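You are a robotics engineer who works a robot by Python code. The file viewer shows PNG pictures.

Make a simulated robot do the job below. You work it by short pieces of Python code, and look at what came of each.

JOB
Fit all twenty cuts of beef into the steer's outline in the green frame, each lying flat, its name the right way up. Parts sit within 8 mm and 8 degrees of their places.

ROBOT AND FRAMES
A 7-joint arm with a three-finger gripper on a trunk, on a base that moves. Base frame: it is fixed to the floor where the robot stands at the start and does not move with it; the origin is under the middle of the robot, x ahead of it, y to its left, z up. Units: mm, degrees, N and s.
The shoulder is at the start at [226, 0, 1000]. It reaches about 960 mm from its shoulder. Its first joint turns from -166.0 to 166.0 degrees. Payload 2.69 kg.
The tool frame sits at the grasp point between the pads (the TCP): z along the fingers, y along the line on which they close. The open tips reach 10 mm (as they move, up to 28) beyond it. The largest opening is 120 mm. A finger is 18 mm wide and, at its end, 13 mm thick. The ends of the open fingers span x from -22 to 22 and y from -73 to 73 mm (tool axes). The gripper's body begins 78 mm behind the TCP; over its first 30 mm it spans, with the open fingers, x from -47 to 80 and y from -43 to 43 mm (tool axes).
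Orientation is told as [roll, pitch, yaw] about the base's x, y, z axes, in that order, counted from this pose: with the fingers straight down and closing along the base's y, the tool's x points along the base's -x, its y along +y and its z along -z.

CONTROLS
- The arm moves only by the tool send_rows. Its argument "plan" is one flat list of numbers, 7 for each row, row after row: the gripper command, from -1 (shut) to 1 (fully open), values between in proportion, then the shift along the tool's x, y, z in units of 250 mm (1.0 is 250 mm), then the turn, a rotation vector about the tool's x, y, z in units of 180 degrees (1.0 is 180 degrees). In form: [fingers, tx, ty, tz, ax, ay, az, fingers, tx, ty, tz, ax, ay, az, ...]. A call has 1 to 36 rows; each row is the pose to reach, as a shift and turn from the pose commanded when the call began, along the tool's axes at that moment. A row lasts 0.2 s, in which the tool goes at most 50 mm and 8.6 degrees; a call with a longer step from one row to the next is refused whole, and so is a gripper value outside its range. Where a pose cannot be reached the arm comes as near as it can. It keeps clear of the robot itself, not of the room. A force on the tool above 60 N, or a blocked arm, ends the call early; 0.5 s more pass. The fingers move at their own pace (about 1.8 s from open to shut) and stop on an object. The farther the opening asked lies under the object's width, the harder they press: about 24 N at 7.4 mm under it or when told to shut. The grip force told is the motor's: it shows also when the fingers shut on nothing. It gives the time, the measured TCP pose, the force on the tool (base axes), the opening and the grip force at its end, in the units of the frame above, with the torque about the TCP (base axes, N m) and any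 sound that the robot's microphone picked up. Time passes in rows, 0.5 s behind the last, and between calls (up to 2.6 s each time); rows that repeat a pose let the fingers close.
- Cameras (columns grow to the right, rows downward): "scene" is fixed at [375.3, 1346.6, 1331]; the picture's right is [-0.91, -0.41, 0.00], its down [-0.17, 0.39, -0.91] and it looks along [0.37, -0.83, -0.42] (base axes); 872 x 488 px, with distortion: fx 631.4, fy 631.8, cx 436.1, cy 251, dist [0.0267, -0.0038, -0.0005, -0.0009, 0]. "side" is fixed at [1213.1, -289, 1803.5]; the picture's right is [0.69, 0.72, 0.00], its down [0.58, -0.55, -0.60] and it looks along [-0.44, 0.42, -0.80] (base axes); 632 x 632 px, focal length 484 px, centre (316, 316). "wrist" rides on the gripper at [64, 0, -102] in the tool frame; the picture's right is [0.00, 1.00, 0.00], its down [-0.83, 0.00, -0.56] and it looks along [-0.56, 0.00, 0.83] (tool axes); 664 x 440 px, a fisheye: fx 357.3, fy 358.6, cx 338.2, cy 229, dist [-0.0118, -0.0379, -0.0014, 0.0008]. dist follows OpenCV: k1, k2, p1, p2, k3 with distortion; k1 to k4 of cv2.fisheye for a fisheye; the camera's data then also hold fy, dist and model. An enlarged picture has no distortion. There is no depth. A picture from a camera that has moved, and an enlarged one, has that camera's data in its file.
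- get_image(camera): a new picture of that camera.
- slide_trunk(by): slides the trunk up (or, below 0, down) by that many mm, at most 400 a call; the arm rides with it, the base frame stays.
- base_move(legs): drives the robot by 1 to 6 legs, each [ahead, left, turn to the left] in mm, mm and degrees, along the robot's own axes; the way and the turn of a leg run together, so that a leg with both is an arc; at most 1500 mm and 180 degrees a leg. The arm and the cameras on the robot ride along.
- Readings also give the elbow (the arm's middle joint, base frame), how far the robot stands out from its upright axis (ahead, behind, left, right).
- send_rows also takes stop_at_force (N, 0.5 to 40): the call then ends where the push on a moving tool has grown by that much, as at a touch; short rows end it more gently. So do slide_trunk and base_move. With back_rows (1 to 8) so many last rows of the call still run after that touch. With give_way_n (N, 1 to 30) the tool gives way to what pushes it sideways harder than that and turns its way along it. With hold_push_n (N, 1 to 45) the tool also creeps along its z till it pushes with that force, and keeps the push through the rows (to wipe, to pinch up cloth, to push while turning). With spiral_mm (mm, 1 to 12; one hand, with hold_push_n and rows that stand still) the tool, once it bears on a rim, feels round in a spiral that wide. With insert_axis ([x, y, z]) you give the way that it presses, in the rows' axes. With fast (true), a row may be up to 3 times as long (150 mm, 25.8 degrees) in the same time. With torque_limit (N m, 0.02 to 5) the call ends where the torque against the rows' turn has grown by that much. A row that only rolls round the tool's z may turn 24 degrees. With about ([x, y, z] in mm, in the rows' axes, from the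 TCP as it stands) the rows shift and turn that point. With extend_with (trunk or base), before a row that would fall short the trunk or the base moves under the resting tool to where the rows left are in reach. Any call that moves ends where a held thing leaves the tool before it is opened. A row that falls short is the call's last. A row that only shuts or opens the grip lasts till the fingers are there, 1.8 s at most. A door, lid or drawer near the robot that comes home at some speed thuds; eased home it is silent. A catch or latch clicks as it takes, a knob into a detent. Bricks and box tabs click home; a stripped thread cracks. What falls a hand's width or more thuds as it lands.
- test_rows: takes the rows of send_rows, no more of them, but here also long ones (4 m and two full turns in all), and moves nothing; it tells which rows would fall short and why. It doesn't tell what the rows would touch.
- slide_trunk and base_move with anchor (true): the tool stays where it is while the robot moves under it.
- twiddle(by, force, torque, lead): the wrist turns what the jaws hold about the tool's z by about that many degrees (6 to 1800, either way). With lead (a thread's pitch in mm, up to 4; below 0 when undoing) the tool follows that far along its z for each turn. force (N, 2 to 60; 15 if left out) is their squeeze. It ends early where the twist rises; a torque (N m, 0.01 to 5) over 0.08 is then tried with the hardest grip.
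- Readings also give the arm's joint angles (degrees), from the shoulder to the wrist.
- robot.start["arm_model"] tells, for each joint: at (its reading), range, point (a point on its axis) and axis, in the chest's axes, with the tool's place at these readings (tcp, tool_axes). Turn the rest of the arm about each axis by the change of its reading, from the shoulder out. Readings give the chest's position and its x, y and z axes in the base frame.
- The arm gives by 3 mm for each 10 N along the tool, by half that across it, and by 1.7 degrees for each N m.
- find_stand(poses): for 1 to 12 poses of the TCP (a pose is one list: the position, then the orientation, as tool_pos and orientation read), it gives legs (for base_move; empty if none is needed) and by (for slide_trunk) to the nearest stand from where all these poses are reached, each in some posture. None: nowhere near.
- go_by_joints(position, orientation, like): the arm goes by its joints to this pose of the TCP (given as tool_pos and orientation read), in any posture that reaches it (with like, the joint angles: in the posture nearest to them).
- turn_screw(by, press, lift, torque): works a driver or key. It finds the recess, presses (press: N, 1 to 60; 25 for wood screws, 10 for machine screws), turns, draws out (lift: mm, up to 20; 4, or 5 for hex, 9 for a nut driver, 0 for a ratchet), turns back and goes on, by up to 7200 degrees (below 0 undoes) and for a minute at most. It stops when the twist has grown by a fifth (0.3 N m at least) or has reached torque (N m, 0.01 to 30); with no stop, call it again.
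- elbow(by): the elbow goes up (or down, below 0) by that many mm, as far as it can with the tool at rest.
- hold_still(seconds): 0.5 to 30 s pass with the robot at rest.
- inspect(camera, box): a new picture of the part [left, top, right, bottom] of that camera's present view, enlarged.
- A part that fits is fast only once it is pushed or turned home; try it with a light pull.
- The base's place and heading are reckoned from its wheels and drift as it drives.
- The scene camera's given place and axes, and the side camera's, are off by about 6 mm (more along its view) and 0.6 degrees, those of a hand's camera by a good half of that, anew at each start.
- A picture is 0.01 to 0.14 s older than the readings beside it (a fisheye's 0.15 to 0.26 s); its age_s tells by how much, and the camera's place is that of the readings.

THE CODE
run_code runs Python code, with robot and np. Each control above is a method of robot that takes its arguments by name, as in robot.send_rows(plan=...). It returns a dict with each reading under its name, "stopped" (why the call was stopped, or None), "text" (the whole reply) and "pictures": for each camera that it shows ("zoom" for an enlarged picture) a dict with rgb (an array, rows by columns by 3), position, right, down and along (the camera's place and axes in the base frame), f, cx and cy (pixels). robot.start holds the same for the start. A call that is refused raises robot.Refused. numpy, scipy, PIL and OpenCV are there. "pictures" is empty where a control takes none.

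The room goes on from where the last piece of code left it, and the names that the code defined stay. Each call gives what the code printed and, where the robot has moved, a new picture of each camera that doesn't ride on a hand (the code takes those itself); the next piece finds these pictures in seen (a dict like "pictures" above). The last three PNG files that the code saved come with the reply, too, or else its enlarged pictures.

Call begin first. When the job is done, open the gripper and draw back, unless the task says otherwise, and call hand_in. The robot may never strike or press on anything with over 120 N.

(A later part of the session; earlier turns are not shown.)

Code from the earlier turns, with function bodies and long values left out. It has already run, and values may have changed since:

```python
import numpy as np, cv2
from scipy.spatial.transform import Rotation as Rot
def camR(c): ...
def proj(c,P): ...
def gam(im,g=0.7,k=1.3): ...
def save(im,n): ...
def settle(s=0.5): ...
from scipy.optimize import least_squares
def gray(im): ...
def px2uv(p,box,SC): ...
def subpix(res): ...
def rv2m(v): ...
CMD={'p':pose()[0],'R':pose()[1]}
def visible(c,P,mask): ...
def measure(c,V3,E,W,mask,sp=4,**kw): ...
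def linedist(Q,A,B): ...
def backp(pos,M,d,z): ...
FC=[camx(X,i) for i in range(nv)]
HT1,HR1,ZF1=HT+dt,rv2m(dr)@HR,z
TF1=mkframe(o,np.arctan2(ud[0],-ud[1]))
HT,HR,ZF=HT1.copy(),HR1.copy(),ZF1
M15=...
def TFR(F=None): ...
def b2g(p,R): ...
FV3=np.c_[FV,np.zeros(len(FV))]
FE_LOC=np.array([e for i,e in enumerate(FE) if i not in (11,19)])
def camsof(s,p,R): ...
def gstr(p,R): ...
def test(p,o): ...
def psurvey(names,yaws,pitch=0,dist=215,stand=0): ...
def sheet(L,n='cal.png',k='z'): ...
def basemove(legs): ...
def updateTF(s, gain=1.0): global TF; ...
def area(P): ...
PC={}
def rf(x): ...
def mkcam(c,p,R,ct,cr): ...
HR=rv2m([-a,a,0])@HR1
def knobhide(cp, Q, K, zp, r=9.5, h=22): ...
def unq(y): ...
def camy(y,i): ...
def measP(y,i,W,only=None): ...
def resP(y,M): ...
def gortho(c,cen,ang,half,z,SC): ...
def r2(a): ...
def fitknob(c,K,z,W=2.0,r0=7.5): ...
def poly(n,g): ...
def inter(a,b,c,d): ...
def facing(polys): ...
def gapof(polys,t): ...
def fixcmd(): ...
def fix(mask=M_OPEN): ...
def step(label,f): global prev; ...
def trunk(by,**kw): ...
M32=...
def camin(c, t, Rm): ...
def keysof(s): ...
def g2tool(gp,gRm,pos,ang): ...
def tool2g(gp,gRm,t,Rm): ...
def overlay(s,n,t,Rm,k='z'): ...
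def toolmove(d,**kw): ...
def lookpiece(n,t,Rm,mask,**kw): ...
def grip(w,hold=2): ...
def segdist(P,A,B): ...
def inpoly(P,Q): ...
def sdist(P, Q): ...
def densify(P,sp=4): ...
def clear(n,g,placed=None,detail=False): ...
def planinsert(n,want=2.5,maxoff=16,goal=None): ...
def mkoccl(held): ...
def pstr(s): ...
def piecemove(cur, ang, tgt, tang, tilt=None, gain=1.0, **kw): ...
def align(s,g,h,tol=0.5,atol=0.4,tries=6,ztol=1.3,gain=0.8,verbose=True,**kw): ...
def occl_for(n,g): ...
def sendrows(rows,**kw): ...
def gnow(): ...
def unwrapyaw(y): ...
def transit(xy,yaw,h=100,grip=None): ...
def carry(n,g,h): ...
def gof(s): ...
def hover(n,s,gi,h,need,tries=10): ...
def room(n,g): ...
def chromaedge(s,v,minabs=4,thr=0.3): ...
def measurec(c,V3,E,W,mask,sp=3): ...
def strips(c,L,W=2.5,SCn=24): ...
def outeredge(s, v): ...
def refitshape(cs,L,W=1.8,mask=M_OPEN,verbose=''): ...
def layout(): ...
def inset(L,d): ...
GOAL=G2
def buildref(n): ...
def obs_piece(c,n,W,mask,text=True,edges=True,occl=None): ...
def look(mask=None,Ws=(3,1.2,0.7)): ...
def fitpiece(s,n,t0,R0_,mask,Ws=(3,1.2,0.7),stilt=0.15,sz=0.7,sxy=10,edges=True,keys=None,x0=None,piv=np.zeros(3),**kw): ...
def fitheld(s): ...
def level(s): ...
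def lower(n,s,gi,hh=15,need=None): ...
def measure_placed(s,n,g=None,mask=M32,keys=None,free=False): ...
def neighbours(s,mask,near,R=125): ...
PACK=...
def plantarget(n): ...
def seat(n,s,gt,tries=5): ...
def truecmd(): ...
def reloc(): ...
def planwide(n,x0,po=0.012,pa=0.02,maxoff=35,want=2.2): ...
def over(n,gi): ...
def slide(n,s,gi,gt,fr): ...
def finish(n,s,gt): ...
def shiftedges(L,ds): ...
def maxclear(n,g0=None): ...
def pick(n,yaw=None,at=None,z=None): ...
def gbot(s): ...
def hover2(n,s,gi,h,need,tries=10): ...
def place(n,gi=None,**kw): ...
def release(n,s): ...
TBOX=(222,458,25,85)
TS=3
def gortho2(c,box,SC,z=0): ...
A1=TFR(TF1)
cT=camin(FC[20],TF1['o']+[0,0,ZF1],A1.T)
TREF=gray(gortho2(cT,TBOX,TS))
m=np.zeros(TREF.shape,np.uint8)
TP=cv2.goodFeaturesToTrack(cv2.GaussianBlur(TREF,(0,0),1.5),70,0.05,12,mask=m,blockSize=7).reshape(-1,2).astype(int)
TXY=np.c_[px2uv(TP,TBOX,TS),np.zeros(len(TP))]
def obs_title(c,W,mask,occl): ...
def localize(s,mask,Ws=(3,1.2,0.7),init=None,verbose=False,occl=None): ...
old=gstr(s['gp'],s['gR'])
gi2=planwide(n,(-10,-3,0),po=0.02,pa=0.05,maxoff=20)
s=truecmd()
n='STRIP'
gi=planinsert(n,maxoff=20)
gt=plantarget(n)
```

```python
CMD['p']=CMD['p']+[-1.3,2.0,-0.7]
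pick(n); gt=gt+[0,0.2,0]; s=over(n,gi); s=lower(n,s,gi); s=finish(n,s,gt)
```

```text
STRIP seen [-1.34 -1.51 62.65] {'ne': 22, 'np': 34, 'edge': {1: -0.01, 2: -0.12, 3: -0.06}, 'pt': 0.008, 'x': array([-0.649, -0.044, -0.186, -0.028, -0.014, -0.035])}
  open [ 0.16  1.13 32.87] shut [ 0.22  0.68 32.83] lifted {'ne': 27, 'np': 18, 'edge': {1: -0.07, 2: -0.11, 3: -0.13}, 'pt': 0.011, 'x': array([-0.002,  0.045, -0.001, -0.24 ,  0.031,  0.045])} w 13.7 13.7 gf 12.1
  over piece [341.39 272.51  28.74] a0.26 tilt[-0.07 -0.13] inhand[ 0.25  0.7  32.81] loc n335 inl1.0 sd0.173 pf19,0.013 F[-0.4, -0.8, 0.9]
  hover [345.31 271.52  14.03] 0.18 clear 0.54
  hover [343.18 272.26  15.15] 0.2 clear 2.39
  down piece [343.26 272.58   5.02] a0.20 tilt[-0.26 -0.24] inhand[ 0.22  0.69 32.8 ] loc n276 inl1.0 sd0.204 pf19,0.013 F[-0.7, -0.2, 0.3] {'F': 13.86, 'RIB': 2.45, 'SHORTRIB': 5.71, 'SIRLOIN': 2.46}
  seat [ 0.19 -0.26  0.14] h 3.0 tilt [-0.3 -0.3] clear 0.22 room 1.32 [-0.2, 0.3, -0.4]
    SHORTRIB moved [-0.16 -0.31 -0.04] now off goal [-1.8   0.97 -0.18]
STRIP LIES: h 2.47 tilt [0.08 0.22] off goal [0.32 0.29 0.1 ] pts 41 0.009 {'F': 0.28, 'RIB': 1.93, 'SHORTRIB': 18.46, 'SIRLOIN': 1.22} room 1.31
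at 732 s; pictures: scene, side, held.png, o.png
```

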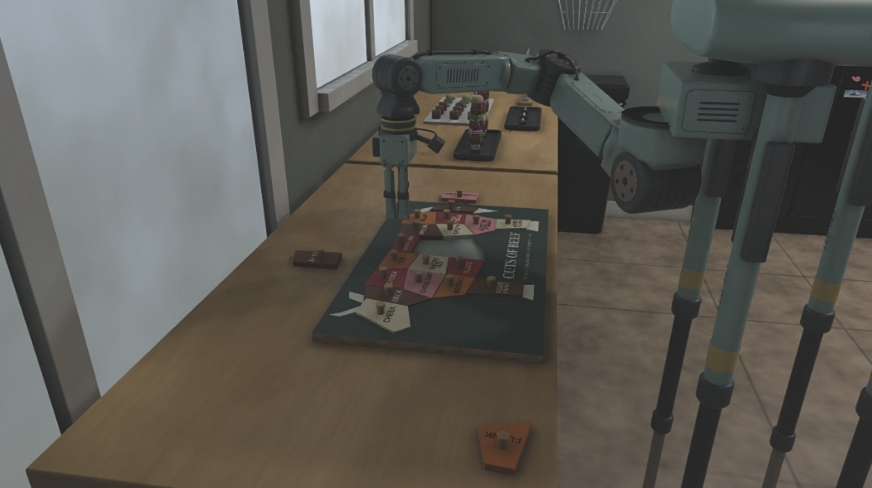

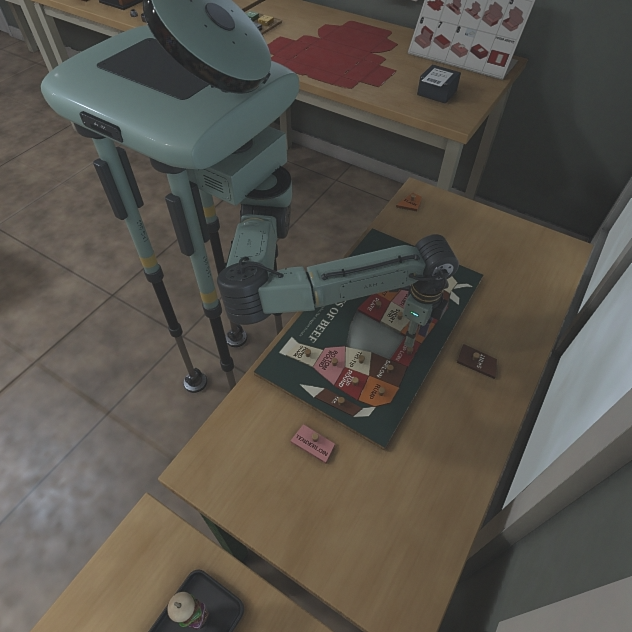

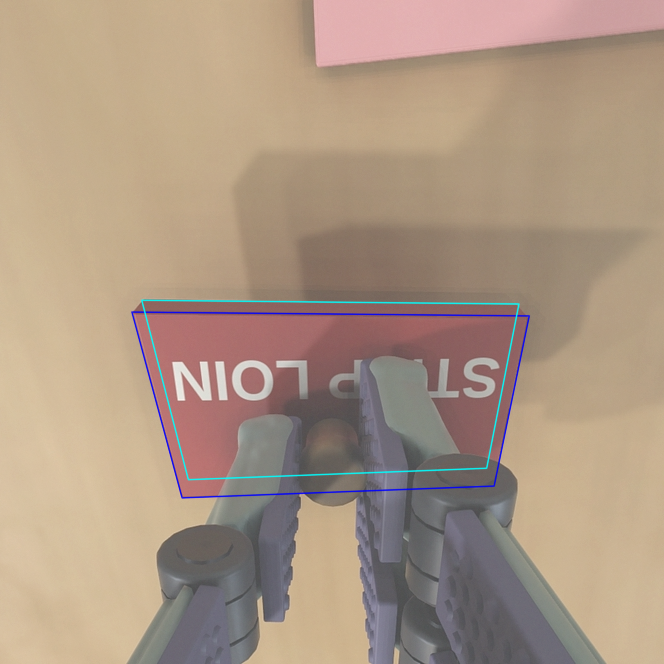

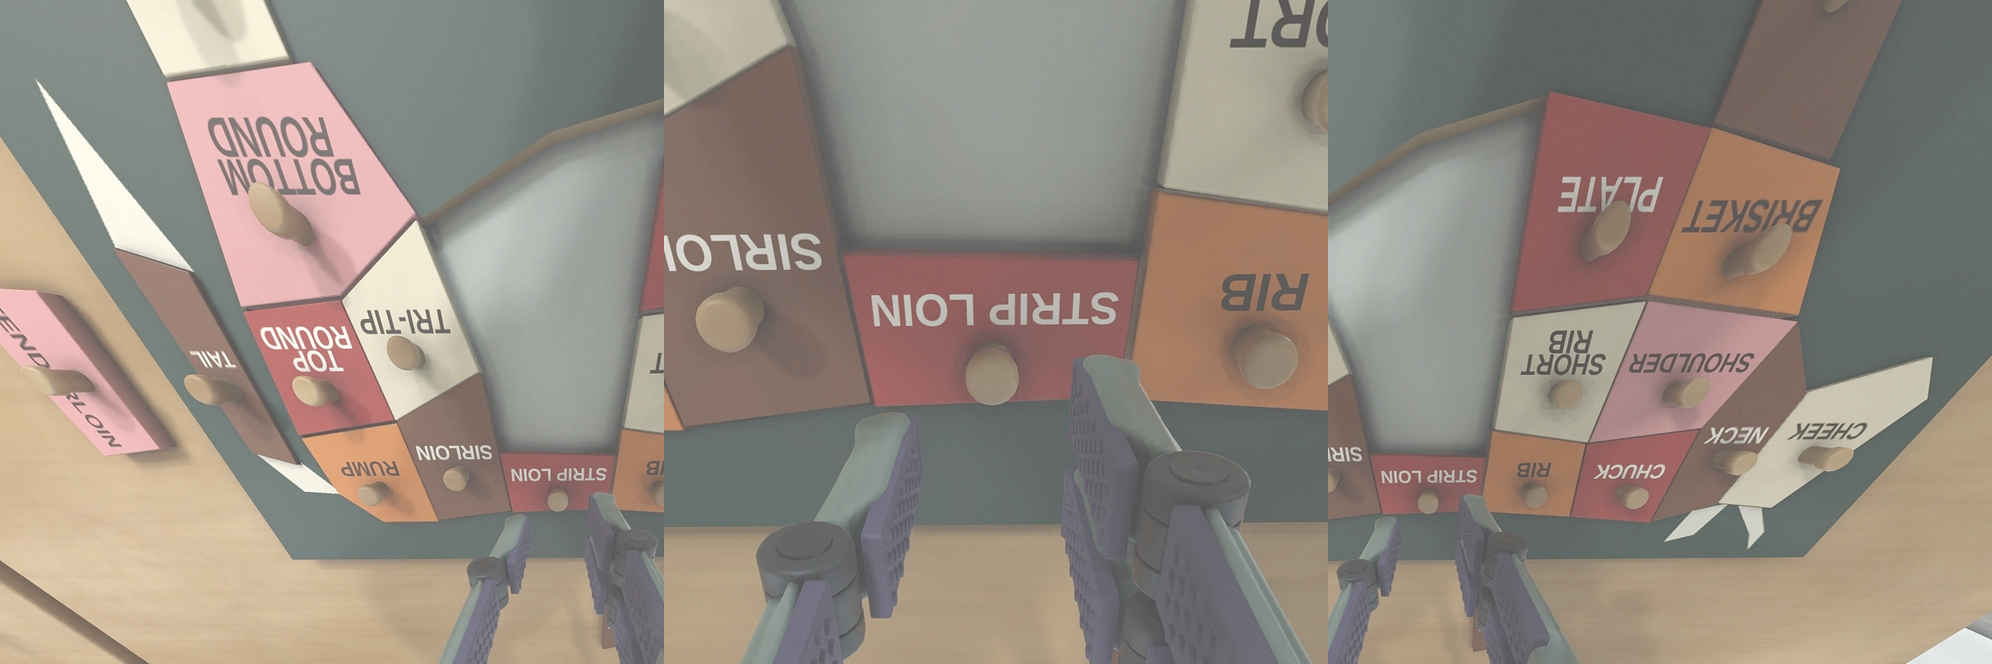

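```python
n='TENDER'; PACK[n]=(0,1)
gi=planinsert(n,maxoff=20); print((gi-GOAL[n]).round(2),clear(n,gi,detail=True)); gt=plantarget(n)+[0,0.35,0]; print((gt-GOAL[n]).round(2),[round(float(clear(n,gi+(gt-gi)*f)),2) for f in np.linspace(0,1,8)])
pick(n); s=over(n,gi); s=lower(n,s,gi); s=finish(n,s,gt)
```

```text
[  0.54 -14.04  -0.05] {'F': 52.05, 'RIB': 2.5, 'TRITIP': 3.15, 'SHORTRIB': 3.91, 'PLATE': 13.79, 'SIRLOIN': 2.5, 'STRIP': 15.29}
[-0.02  1.41  0.  ] [2.5, 2.3, 2.11, 1.91, 1.72, 1.52, 1.32, -0.1]
TENDER seen [-0.43  0.4  63.13] {'ne': 29, 'np': 41, 'edge': {0: -0.25, 1: -0.04, 3: -0.1}, 'pt': 0.008, 'x': array([ 0.259, -0.494,  0.06 , -0.071,  0.021,  0.007])}
  open [ 0.67  0.54 31.38] shut [ 0.82  1.   31.32] lifted {'ne': 31, 'np': 34, 'edge': {0: -0.22, 1: -0.13, 3: -0.18}, 'pt': 0.016, 'x': array([ 0.031,  0.068, -0.018, -0.351,  0.137,  0.11 ])} w 13.5 13.5 gf 12.1
  over piece [343.3  225.68  29.6 ] a0.69 tilt[0.33 0.45] inhand[ 0.82  1.   31.28] loc n386 inl1.0 sd0.147 pf32,0.013 F[-0.6, -0.9, -1.2]
  hover [343.36 225.93  14.87] 0.16 clear 2.15
  down piece [342.54 225.5    3.43] a0.23 tilt[0.41 0.44] inhand[ 0.81  1.01 31.26] loc n349 inl1.0 sd0.151 pf34,0.013 F[-0.5, 0.1, -1.0] {'F': 51.96, 'RIB': 2.02, 'TRITIP': 3.72, 'SHORTRIB': 3.43, 'PLATE': 13.47, 'SIRLOIN': 3.02, 'STRIP': 15.49}
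  seat [-0.21  0.38 -0.21] h 3.4 tilt [0.4 0.5] clear -0.62 room 2.41 [-1.5, -0.4, -0.7]
    PLATE moved [-0.3  -0.14 -0.02] now off goal [-1.31 -0.18 -0.15]
    STRIP moved [-0.11  0.45 -0.08] now off goal [0.21 0.75 0.02]
TENDER LIES: h 2.67 tilt [ 0.03 -0.1 ] off goal [-0.13  1.9  -0.45] pts 49 0.008 {'F': 40.49, 'RIB': 1.09, 'TRITIP': 3.46, 'SHORTRIB': 2.5, 'SIRLOIN': 1.46, 'STRIP': -0.4} room 2.32
at 759 s; pictures: scene, side, held.png, o.png
```

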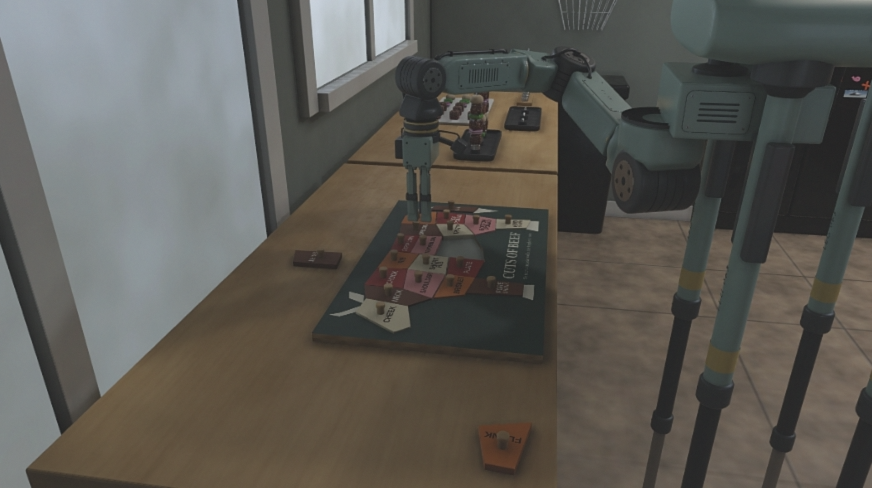

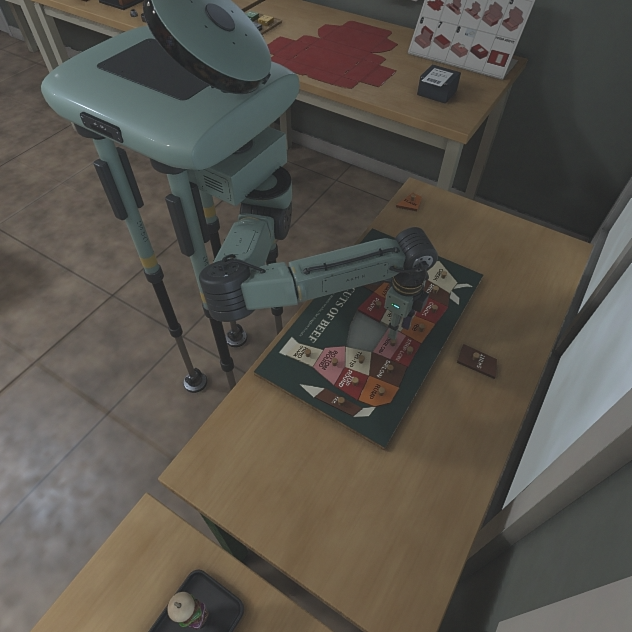

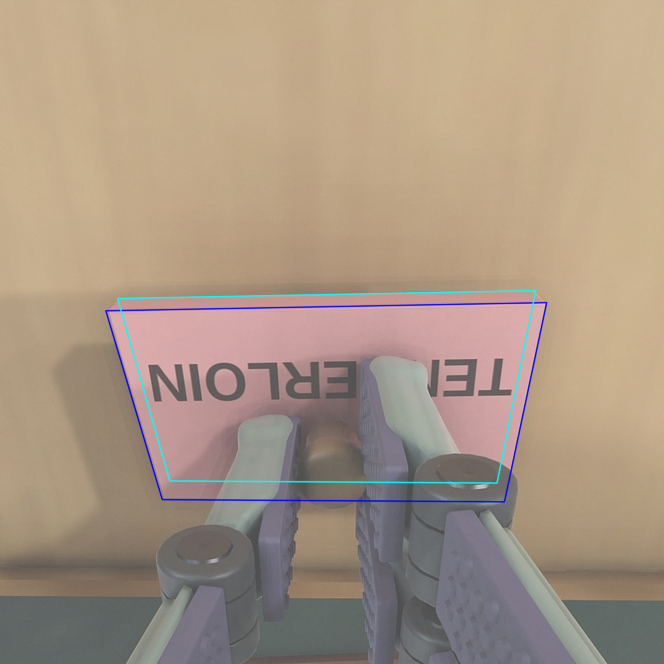

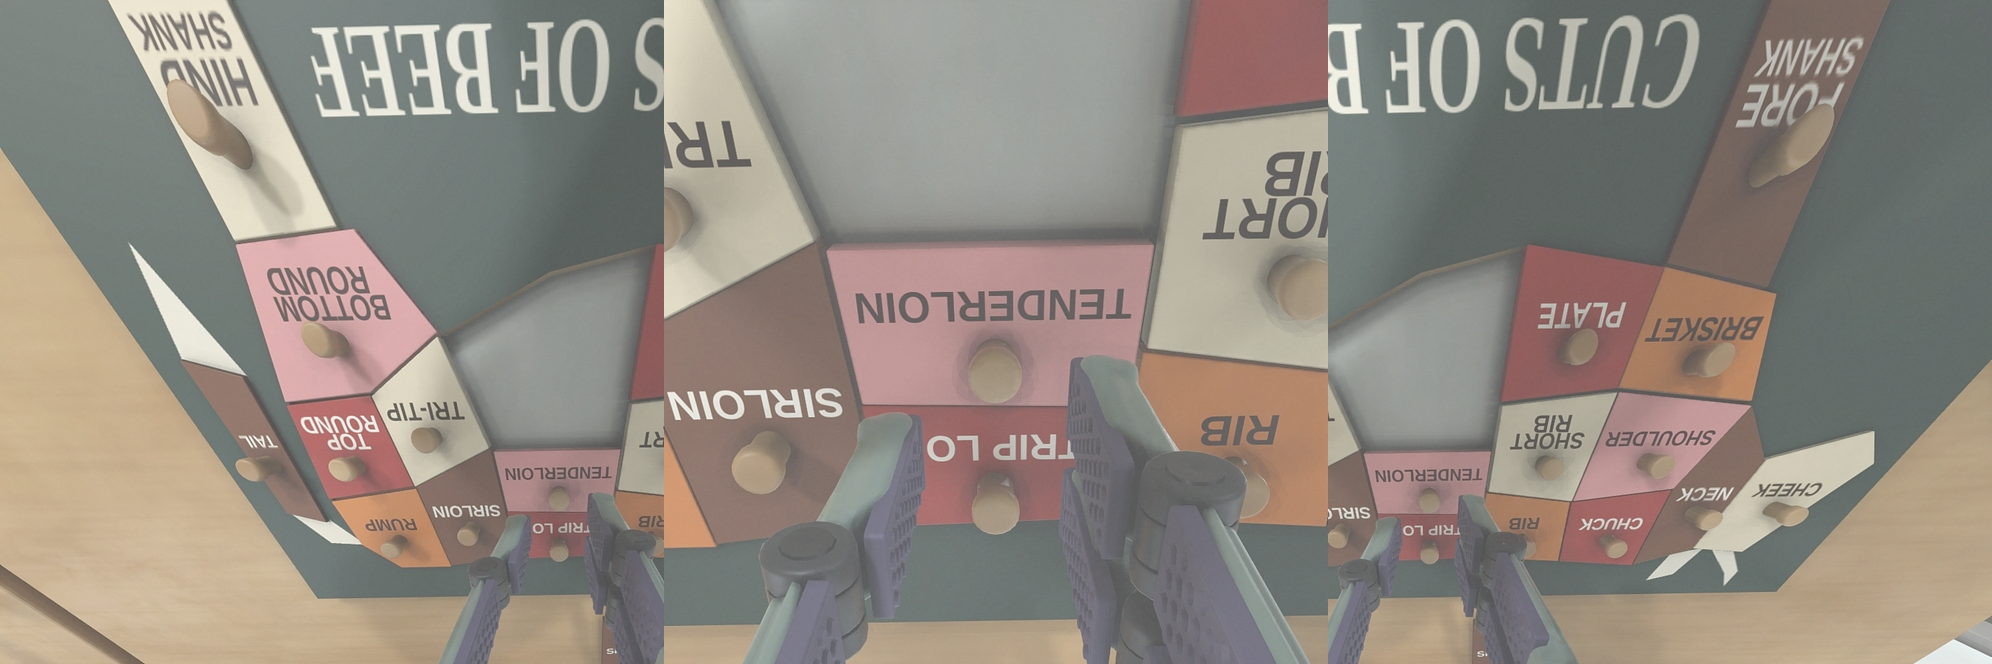

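```python
n='FLANK'; PACK[n]=(1,0)
gi=planinsert(n); print((gi-GOAL[n]).round(2),clear(n,gi,detail=True)); gt=plantarget(n); print((gt-GOAL[n]).round(2),[round(float(clear(n,gi+(gt-gi)*f)),2) for f in np.linspace(0,1,8)])
pick(n); s=over(n,gi); s=lower(n,s,gi); s=finish(n,s,gt)
```

```text
[-7.52  0.06 -0.87] {'F': 2.5, 'BOTTOM': 9.31, 'TRITIP': 8.94, 'SIRLOIN': 8.24, 'TENDER': 2.5}
[ 1.24  0.13 -0.  ] [2.5, 2.22, 1.95, 1.67, 1.39, 1.05, 0.66, 0.25]
FLANK seen [-0.61  0.12 62.33] {'ne': 39, 'np': 32, 'edge': {1: -0.11, 2: 0.01, 3: -0.07}, 'pt': 0.01, 'x': array([-0.   ,  0.01 , -0.043, -0.015,  0.022, -0.049])}
  open [-0.51  0.71 33.09] shut [-0.64  0.65 33.08] lifted {'ne': 26, 'np': 19, 'edge': {1: -0.16, 2: -0.12, 3: -0.3}, 'pt': 0.019, 'x': array([ 0.033, -0.01 , -0.049,  0.091,  0.231,  0.124])} w 13.4 13.4 gf 11.6
  over piece [365.74 175.94  27.83] a-0.52 tilt[ 0.74 -0.21] inhand[-0.65  0.72 33.14] loc n391 inl1.0 sd0.032 pf19,0.022 F[0.5, 0.2, -0.2]
  hover [367.38 176.1   14.88] -1.07 clear 2.19
  down piece [366.53 176.79   5.54] a-1.15 tilt[ 0.46 -0.88] inhand[-0.72  0.67 33.11] loc n252 inl1.0 sd0.035 pf19,0.017 F[0.6, 0.1, 0.0] {'F': 3.06, 'BOTTOM': 9.01, 'TRITIP': 8.26, 'SIRLOIN': 7.56, 'TENDER': 1.95}
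  seat [ 0.14 -0.17 -0.08] h 2.5 tilt [ 0.6 -0.9] clear 0.04 room 2.24 [0.9, 0.2, -0.9]
    BOTTOM moved [0.32 0.03 0.01] now off goal [ 0.63 -0.6  -0.07]
FLANK LIES: h 2.53 tilt [ 0.03 -0.14] off goal [ 1.38 -0.24 -0.2 ] pts 34 0.006 {'F': -0.2, 'BOTTOM': 0.56, 'TRITIP': 0.97, 'SIRLOIN': 0.54, 'TENDER': 2.85} room 2.14
at 784 s; pictures: scene, side, held.png, o.png
```

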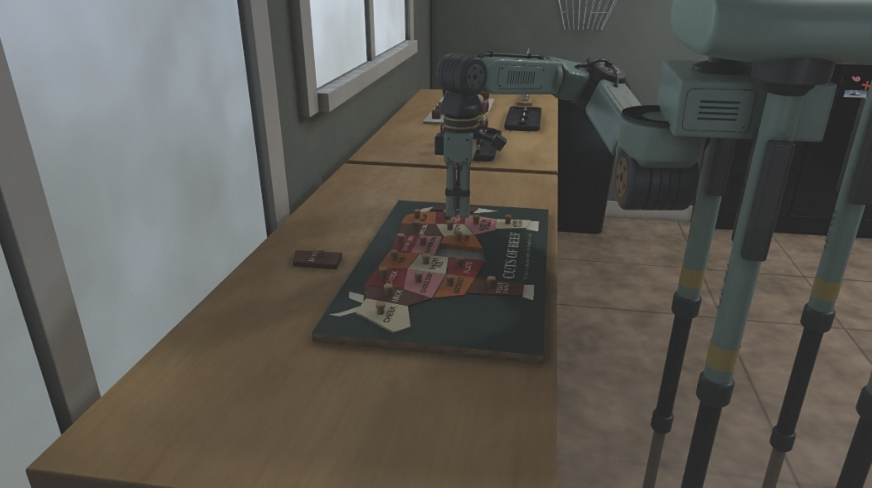

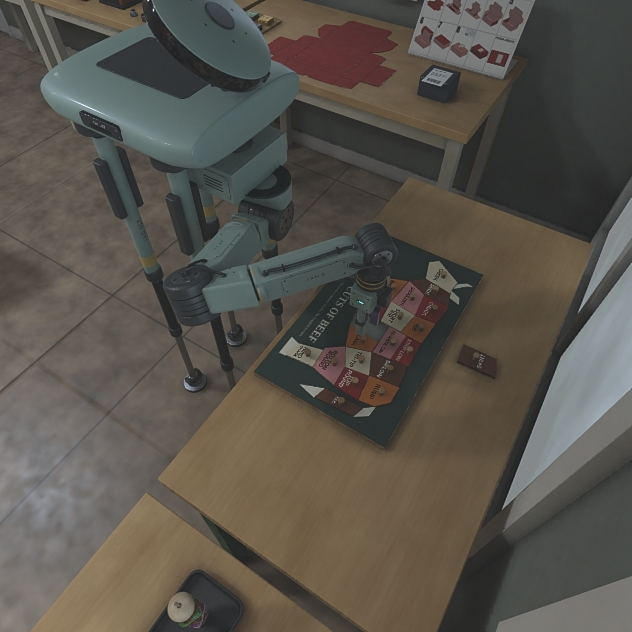

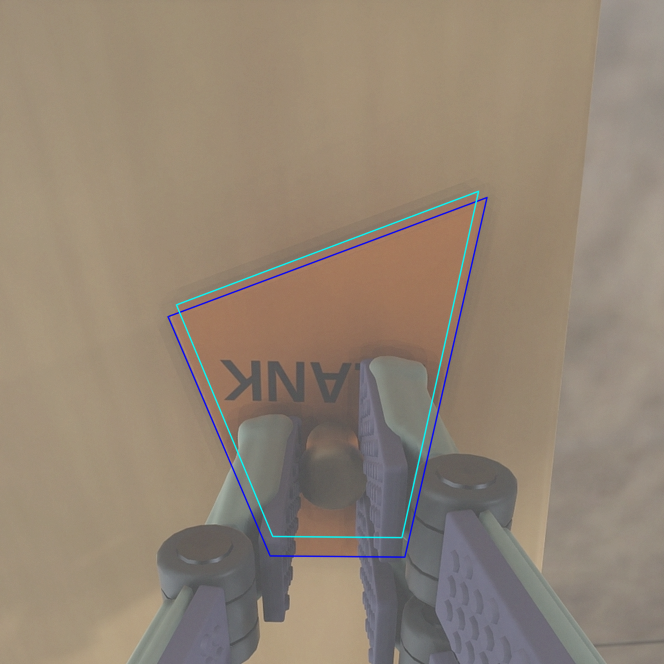

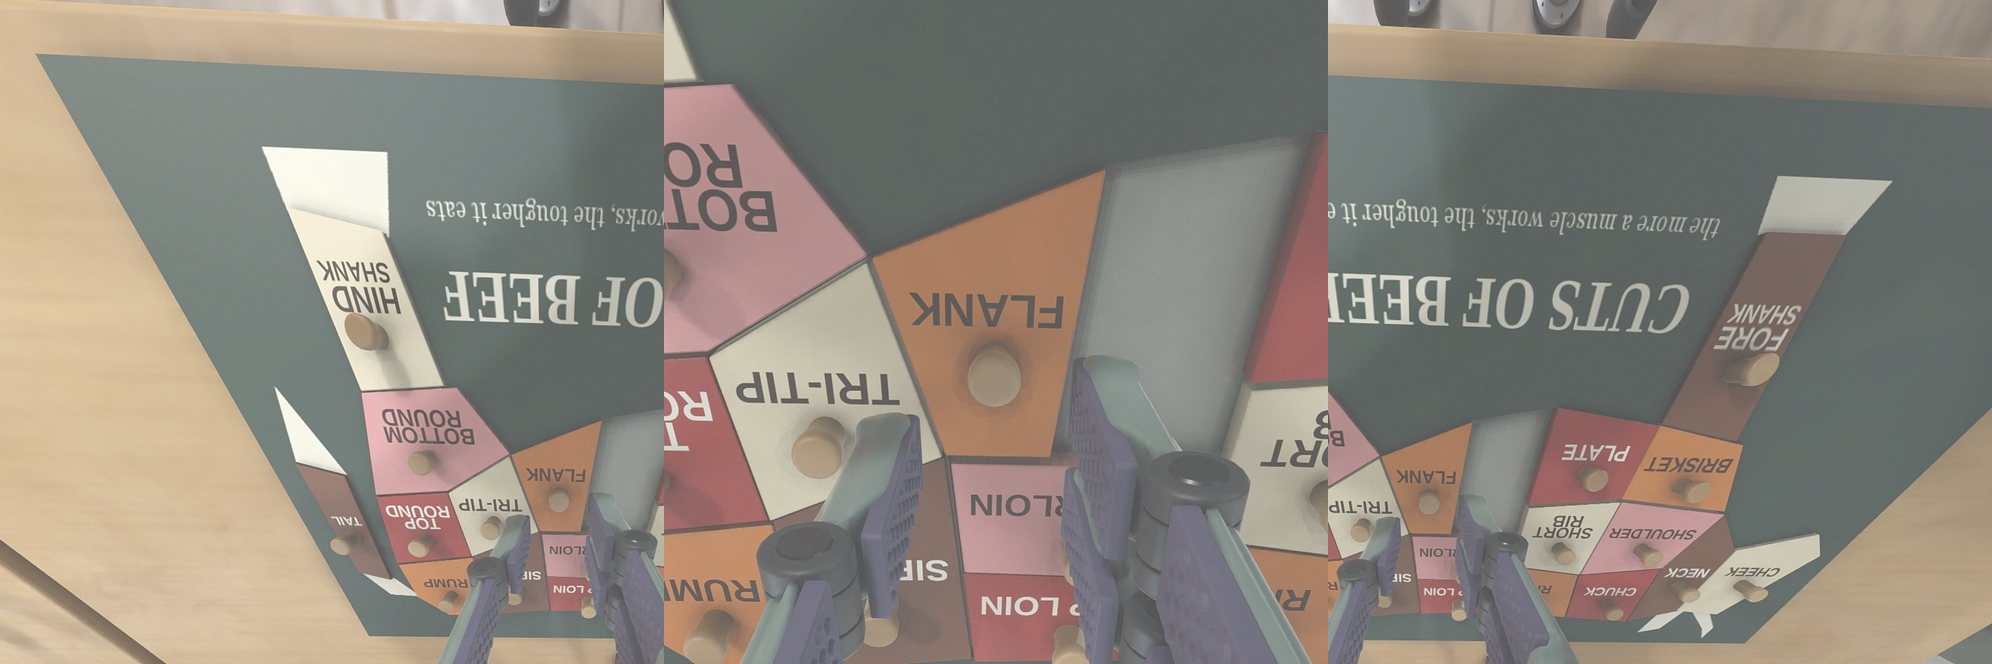

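```python
n='SKIRT'; L0=PC[n]['L'].copy(); print(L0.round(1))
PC[n]['L']=shiftedges(L0,[0,0,0,0.4])
gi=maxclear(n); print((gi-GOAL[n]).round(2),clear(n,gi,detail=True))
transit([300,330],95)
pick(n,yaw=PC[n]['ang']+360); s=over(n,gi); neighbours(s,M15,gi); gi=maxclear(n); print((gi-GOAL[n]).round(2),clear(n,gi,detail=True))
save(np.hstack([gam(s[k]['rgb']) for k in ('z1','z','z2')]),'o.png')
```

```text
[[ 22.3 -48.3]
 [ 31.1  36. ]
 [-23.3  35.8]
 [-28.5 -56.7]]
[-0.1   1.38 -0.31] {'F': 1.87, 'SHORTRIB': 2.84, 'PLATE': 1.87, 'TENDER': 1.87, 'FLANK': 2.54}
SKIRT seen [-0.66  0.16 62.88] {'ne': 53, 'np': 28, 'edge': {0: 0.09, 1: 0.2, 2: -0.02}, 'pt': 0.01, 'x': array([-0.498, -0.104,  0.587,  0.113,  0.009, -0.1  ])}
  open [ 0.1  0.6 32.7] shut [ 0.1   0.75 32.7 ] lifted {'ne': 40, 'np': 17, 'edge': {0: 0.19, 1: 0.06, 2: 0.08}, 'pt': 0.018, 'x': array([-0.053, -0.004,  0.046,  0.021, -0.432, -0.282])} w 13.5 13.5 gf 12.1
  over piece [324.04 173.76  28.51] a-0.05 tilt[-0.   -0.72] inhand[3.000e-02 6.800e-01 3.265e+01] loc n318 inl0.99 sd0.033 pf17,0.02 F[0.2, 0.6, -0.9]
[ 0.    1.39 -0.32] {'F': 1.86, 'SHORTRIB': 2.94, 'PLATE': 1.87, 'TENDER': 1.86, 'FLANK': 2.5}
at 808 s; pictures: scene, side, held.png, o.png
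```

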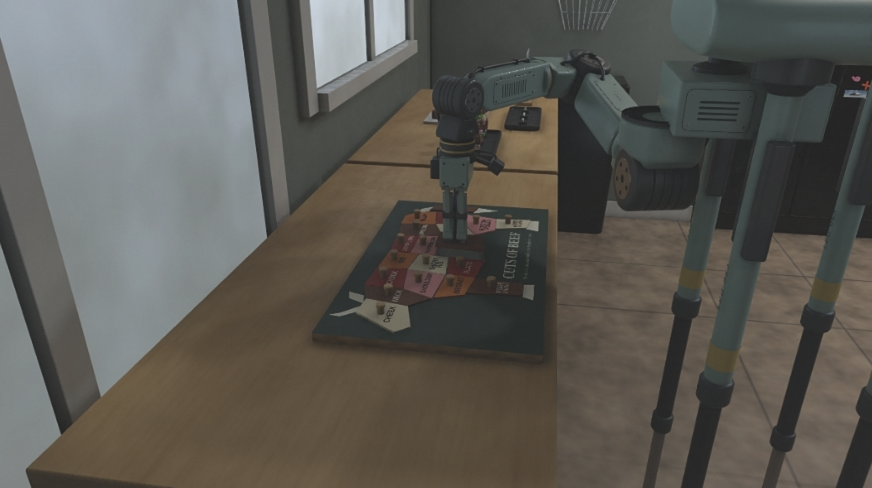

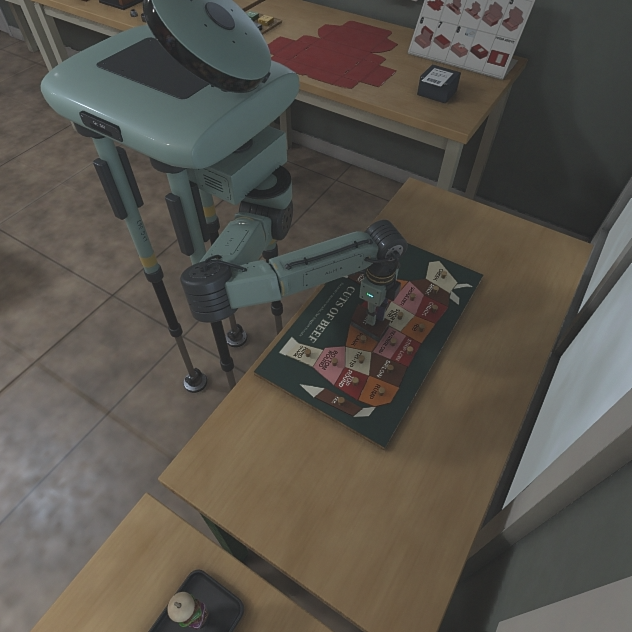

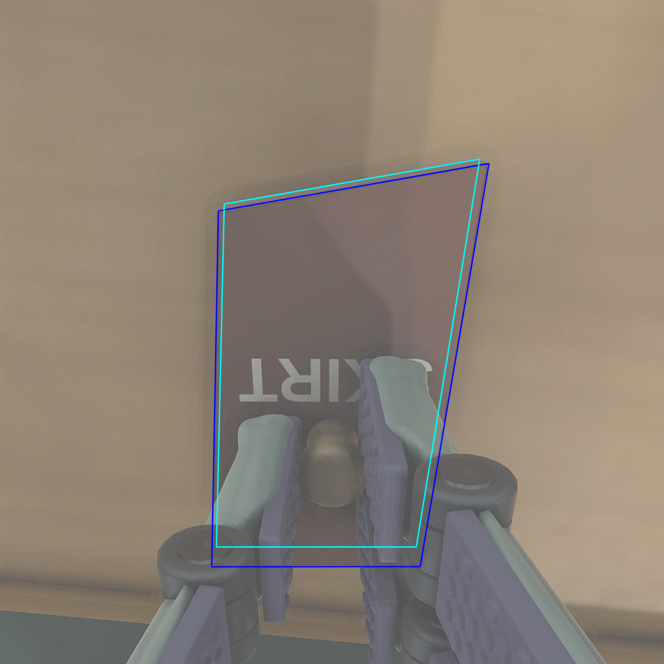

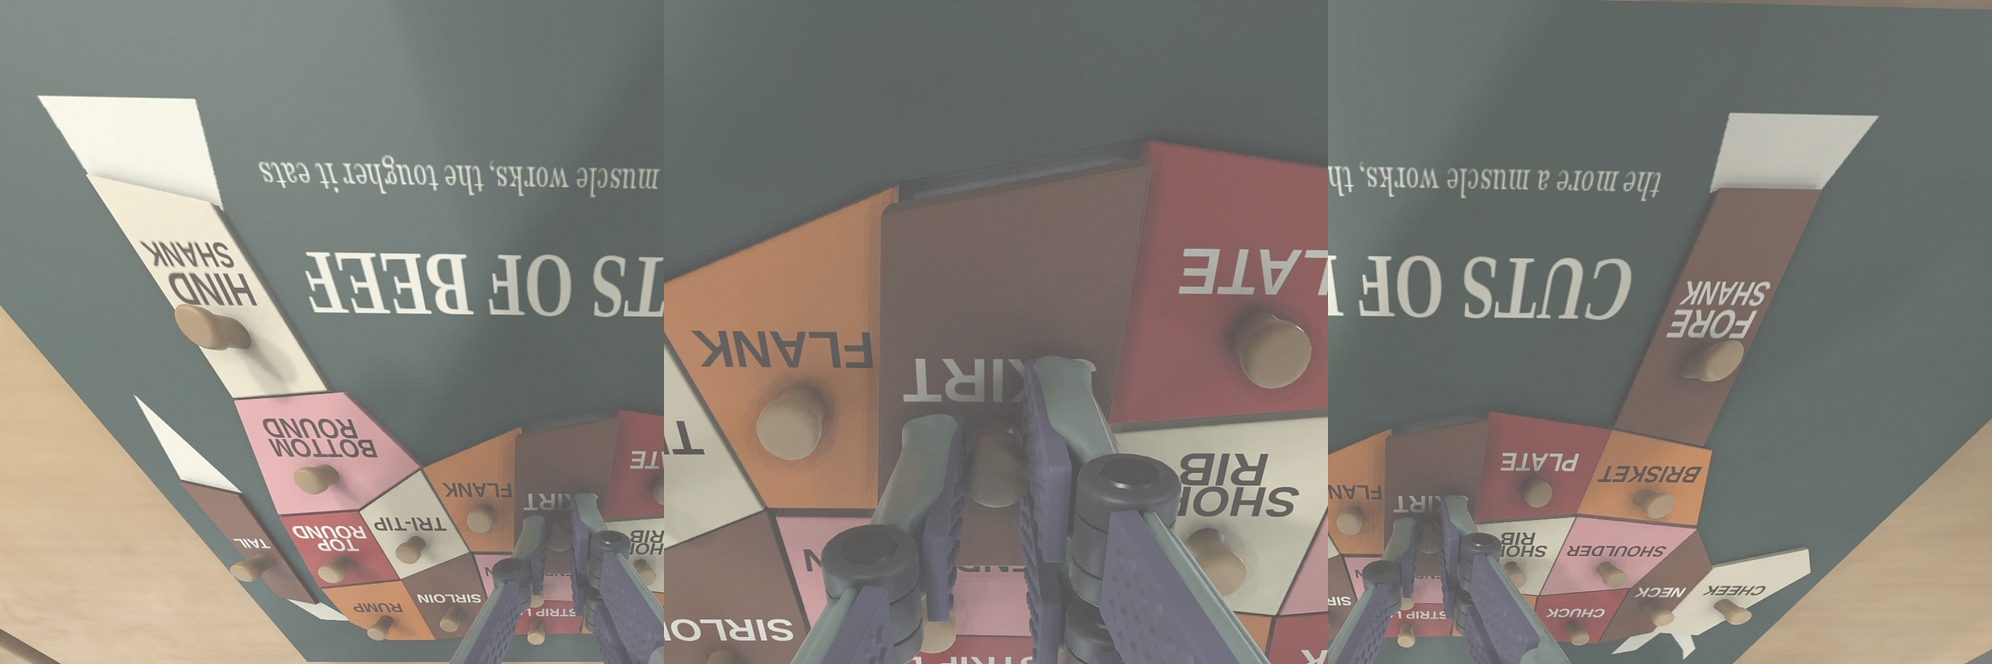

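```python
s=lower(n,s,gi,need=1.1); gt=GOAL[n]+[0,0.4,0]; s=finish(n,s,gt)
```

```text
hover [321.32 173.59  14.83] -0.01 clear 1.18
   touch: stopped in row 5:  [0.3, -0.5, -0.1]
  down piece [320.19 173.7   11.84] a0.12 tilt[ 1.21 -0.43] inhand[ 0.04  0.97 32.59] loc n206 inl1.0 sd0.036 pf16,0.015 F[0.3, -0.5, -0.1] {'F': 2.05, 'SHORTRIB': 0.95, 'PLATE': 0.03, 'TENDER': 1.5, 'FLANK': 4.18}
Traceback (most recent call last):
  File "code76", line 2, in <module>
    s=lower(n,s,gi,need=1.1); gt=GOAL[n]+[0,0.4,0]; s=finish(n,s,gt)
  File "code49", line 12, in lower
    relmove([0,0,5],hold=2); raise RuntimeError('blocked')
                             ^^^^^^^^^^^^^^^^^^^^^^^^^^^^^
RuntimeError: blocked
at 811 s; pictures: scene, side, 1441_zoom.png, 1442_zoom.png, 1443_zoom.png
```

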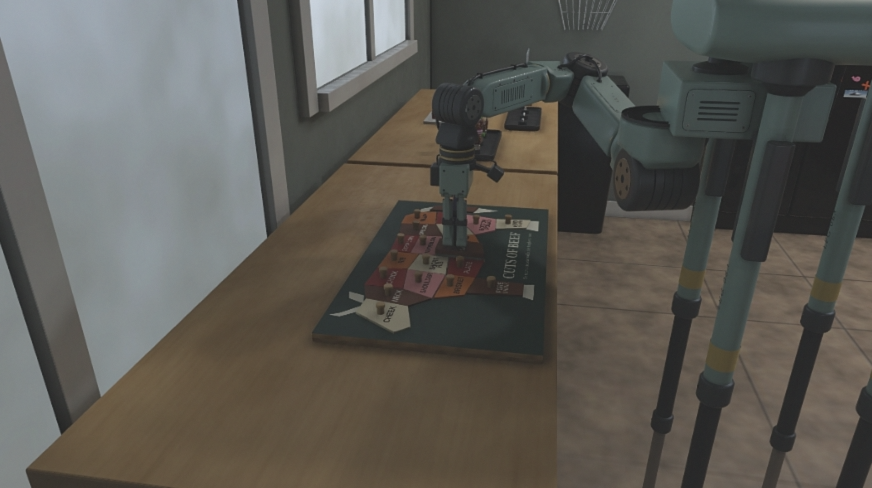

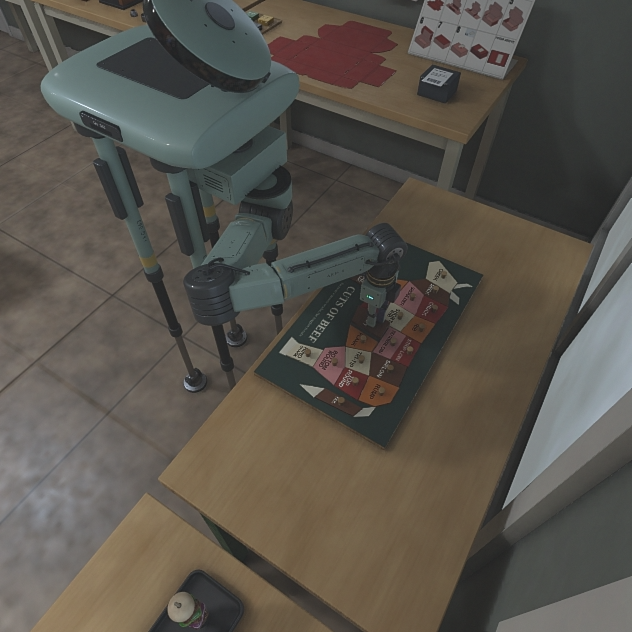

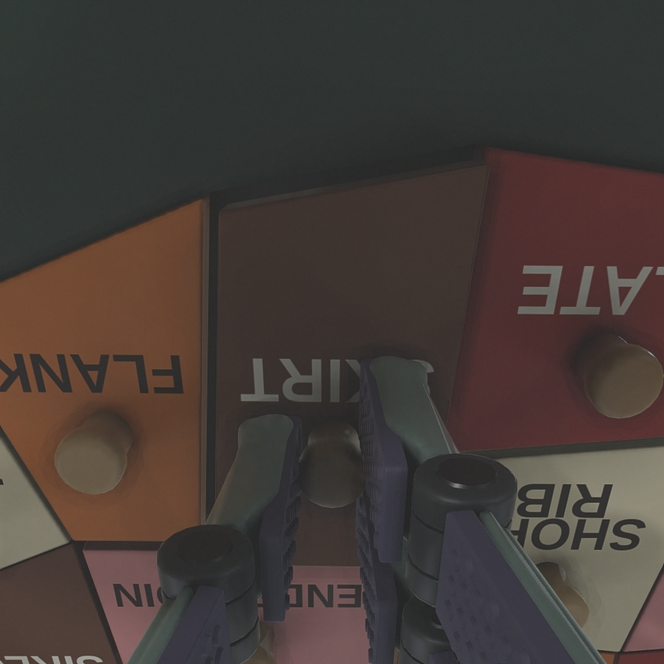

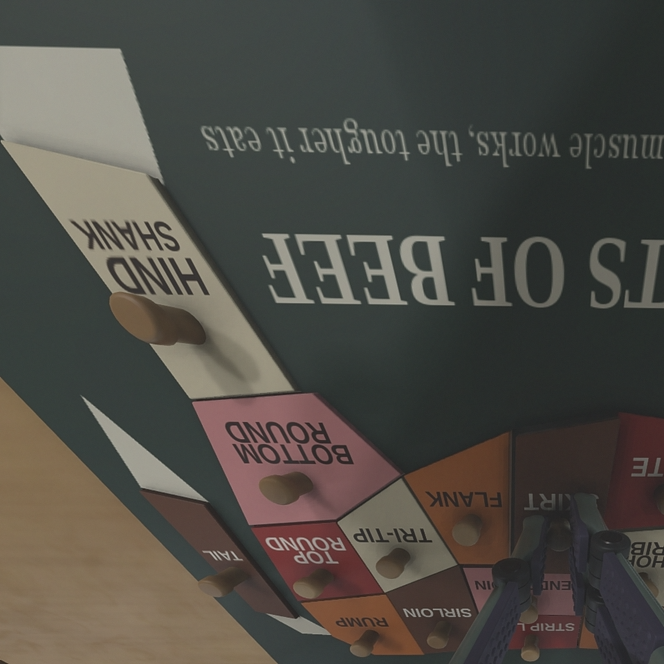

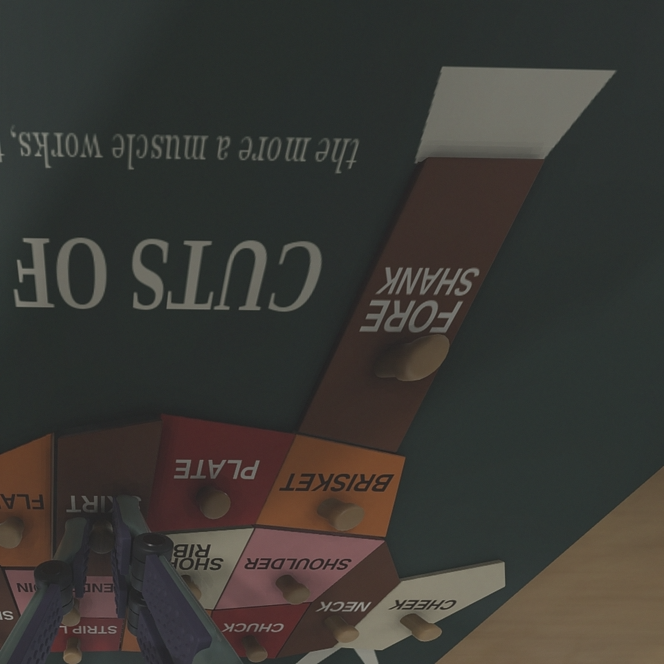

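```python
s=look(); print(pstr(s)); s=level(s); neighbours(s,M15,gi); gi=maxclear(n)+[0.4,0,0]; print((gi-GOAL[n]).round(2),clear(n,gi,detail=True))
s=lower(n,s,gi,hh=14.5,need=1.4); s=finish(n,s,gt)
```

```text
piece [319.16 173.41  17.11] a0.11 tilt[ 1.19 -0.43] inhand[ 0.04  0.98 32.59] loc n242 inl1.0 sd0.035 pf16,0.013 F[-0.4, 0.8, -0.7]
  levelled piece [319.46 173.53  17.61] a0.09 tilt[ 0.04 -0.07] inhand[ 0.04  0.98 32.59] loc n249 inl1.0 sd0.035 pf16,0.013 F[-0.3, -0.1, -0.4]
[ 0.29  1.41 -0.35] {'F': 1.83, 'SHORTRIB': 3.21, 'PLATE': 2.3, 'TENDER': 1.89, 'FLANK': 2.17}
  hover [322.29 174.16  14.74] -0.59 clear 1.13
  hover [322.37 173.1   14.68] -0.6 clear 1.3
  hover [322.54 174.28  14.53] -0.37 clear 1.1
  hover [322.55 174.14  14.56] -0.3 clear 1.27
  hover [321.67 172.98  14.36] 0.0 clear 1.45
  down piece [321.23 172.2    3.75] a0.08 tilt[0.25 0.89] inhand[ 0.14  1.02 32.57] loc n161 inl1.0 sd0.042 pf16,0.014 F[0.2, -0.4, -0.7] {'F': 0.71, 'SHORTRIB': 2.08, 'PLATE': 1.53, 'TENDER': 3.05, 'FLANK': 3.06}
   touch: stopped in row 6:  [-0.1, 2.5, 0.5]
  seat [-4.848e+01 -2.940e+00 -1.000e-02] h 4.3 tilt [ 2.  -0.5] clear -1.81 room 9 [-0.1, 2.5, 0.5]
   touch: stopped in row 4:  [-0.7, 1.8, 0.2]
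  seat [-48.35  -3.07  -0.09] h 4.7 tilt [ 2.9 -0.6] clear -1.9 room 9 [-0.7, 1.8, 0.2]
   touch: stopped in row 4:  [-0.2, 3.5, 1.4]
  seat [-48.29  -2.97  -0.1 ] h 4.7 tilt [ 3.  -0.5] clear -1.94 room 9 [-0.2, 3.5, 1.4]
   touch: stopped in row 4:  [-1.6, 2.8, 2.5]
  seat [-48.16  -2.87  -0.14] h 5.4 tilt [ 4.  -0.6] clear -2.08 room 9 [-1.6, 2.8, 2.5]
   touch: stopped in row 4:  [-0.3, 4.1, 3.2]
  seat [-48.1   -2.71  -0.2 ] h 5.7 tilt [ 4.6 -0.8] clear -2.17 room 9 [-0.3, 4.1, 3.2]
    TRITIP moved [ 0.3   0.8  -0.08] now off goal [1.82 0.96 0.15]
    FLANK moved [1.75 0.59 0.15] now off goal [ 3.2   0.37 -0.02]
    SKIRT moved [-0.39  0.11  0.25] now off goal [ 4.32  1.66 -0.07]
SKIRT LIES: h 2.64 tilt [ 0.06 -0.08] off goal [ 4.32  1.66 -0.07] pts 29 0.006 {'F': 0.71, 'SHORTRIB': 7.08, 'PLATE': 6.55, 'TENDER': 1.31, 'FLANK': -0.01} room 9
at 830 s; pictures: scene, side, o.png
```

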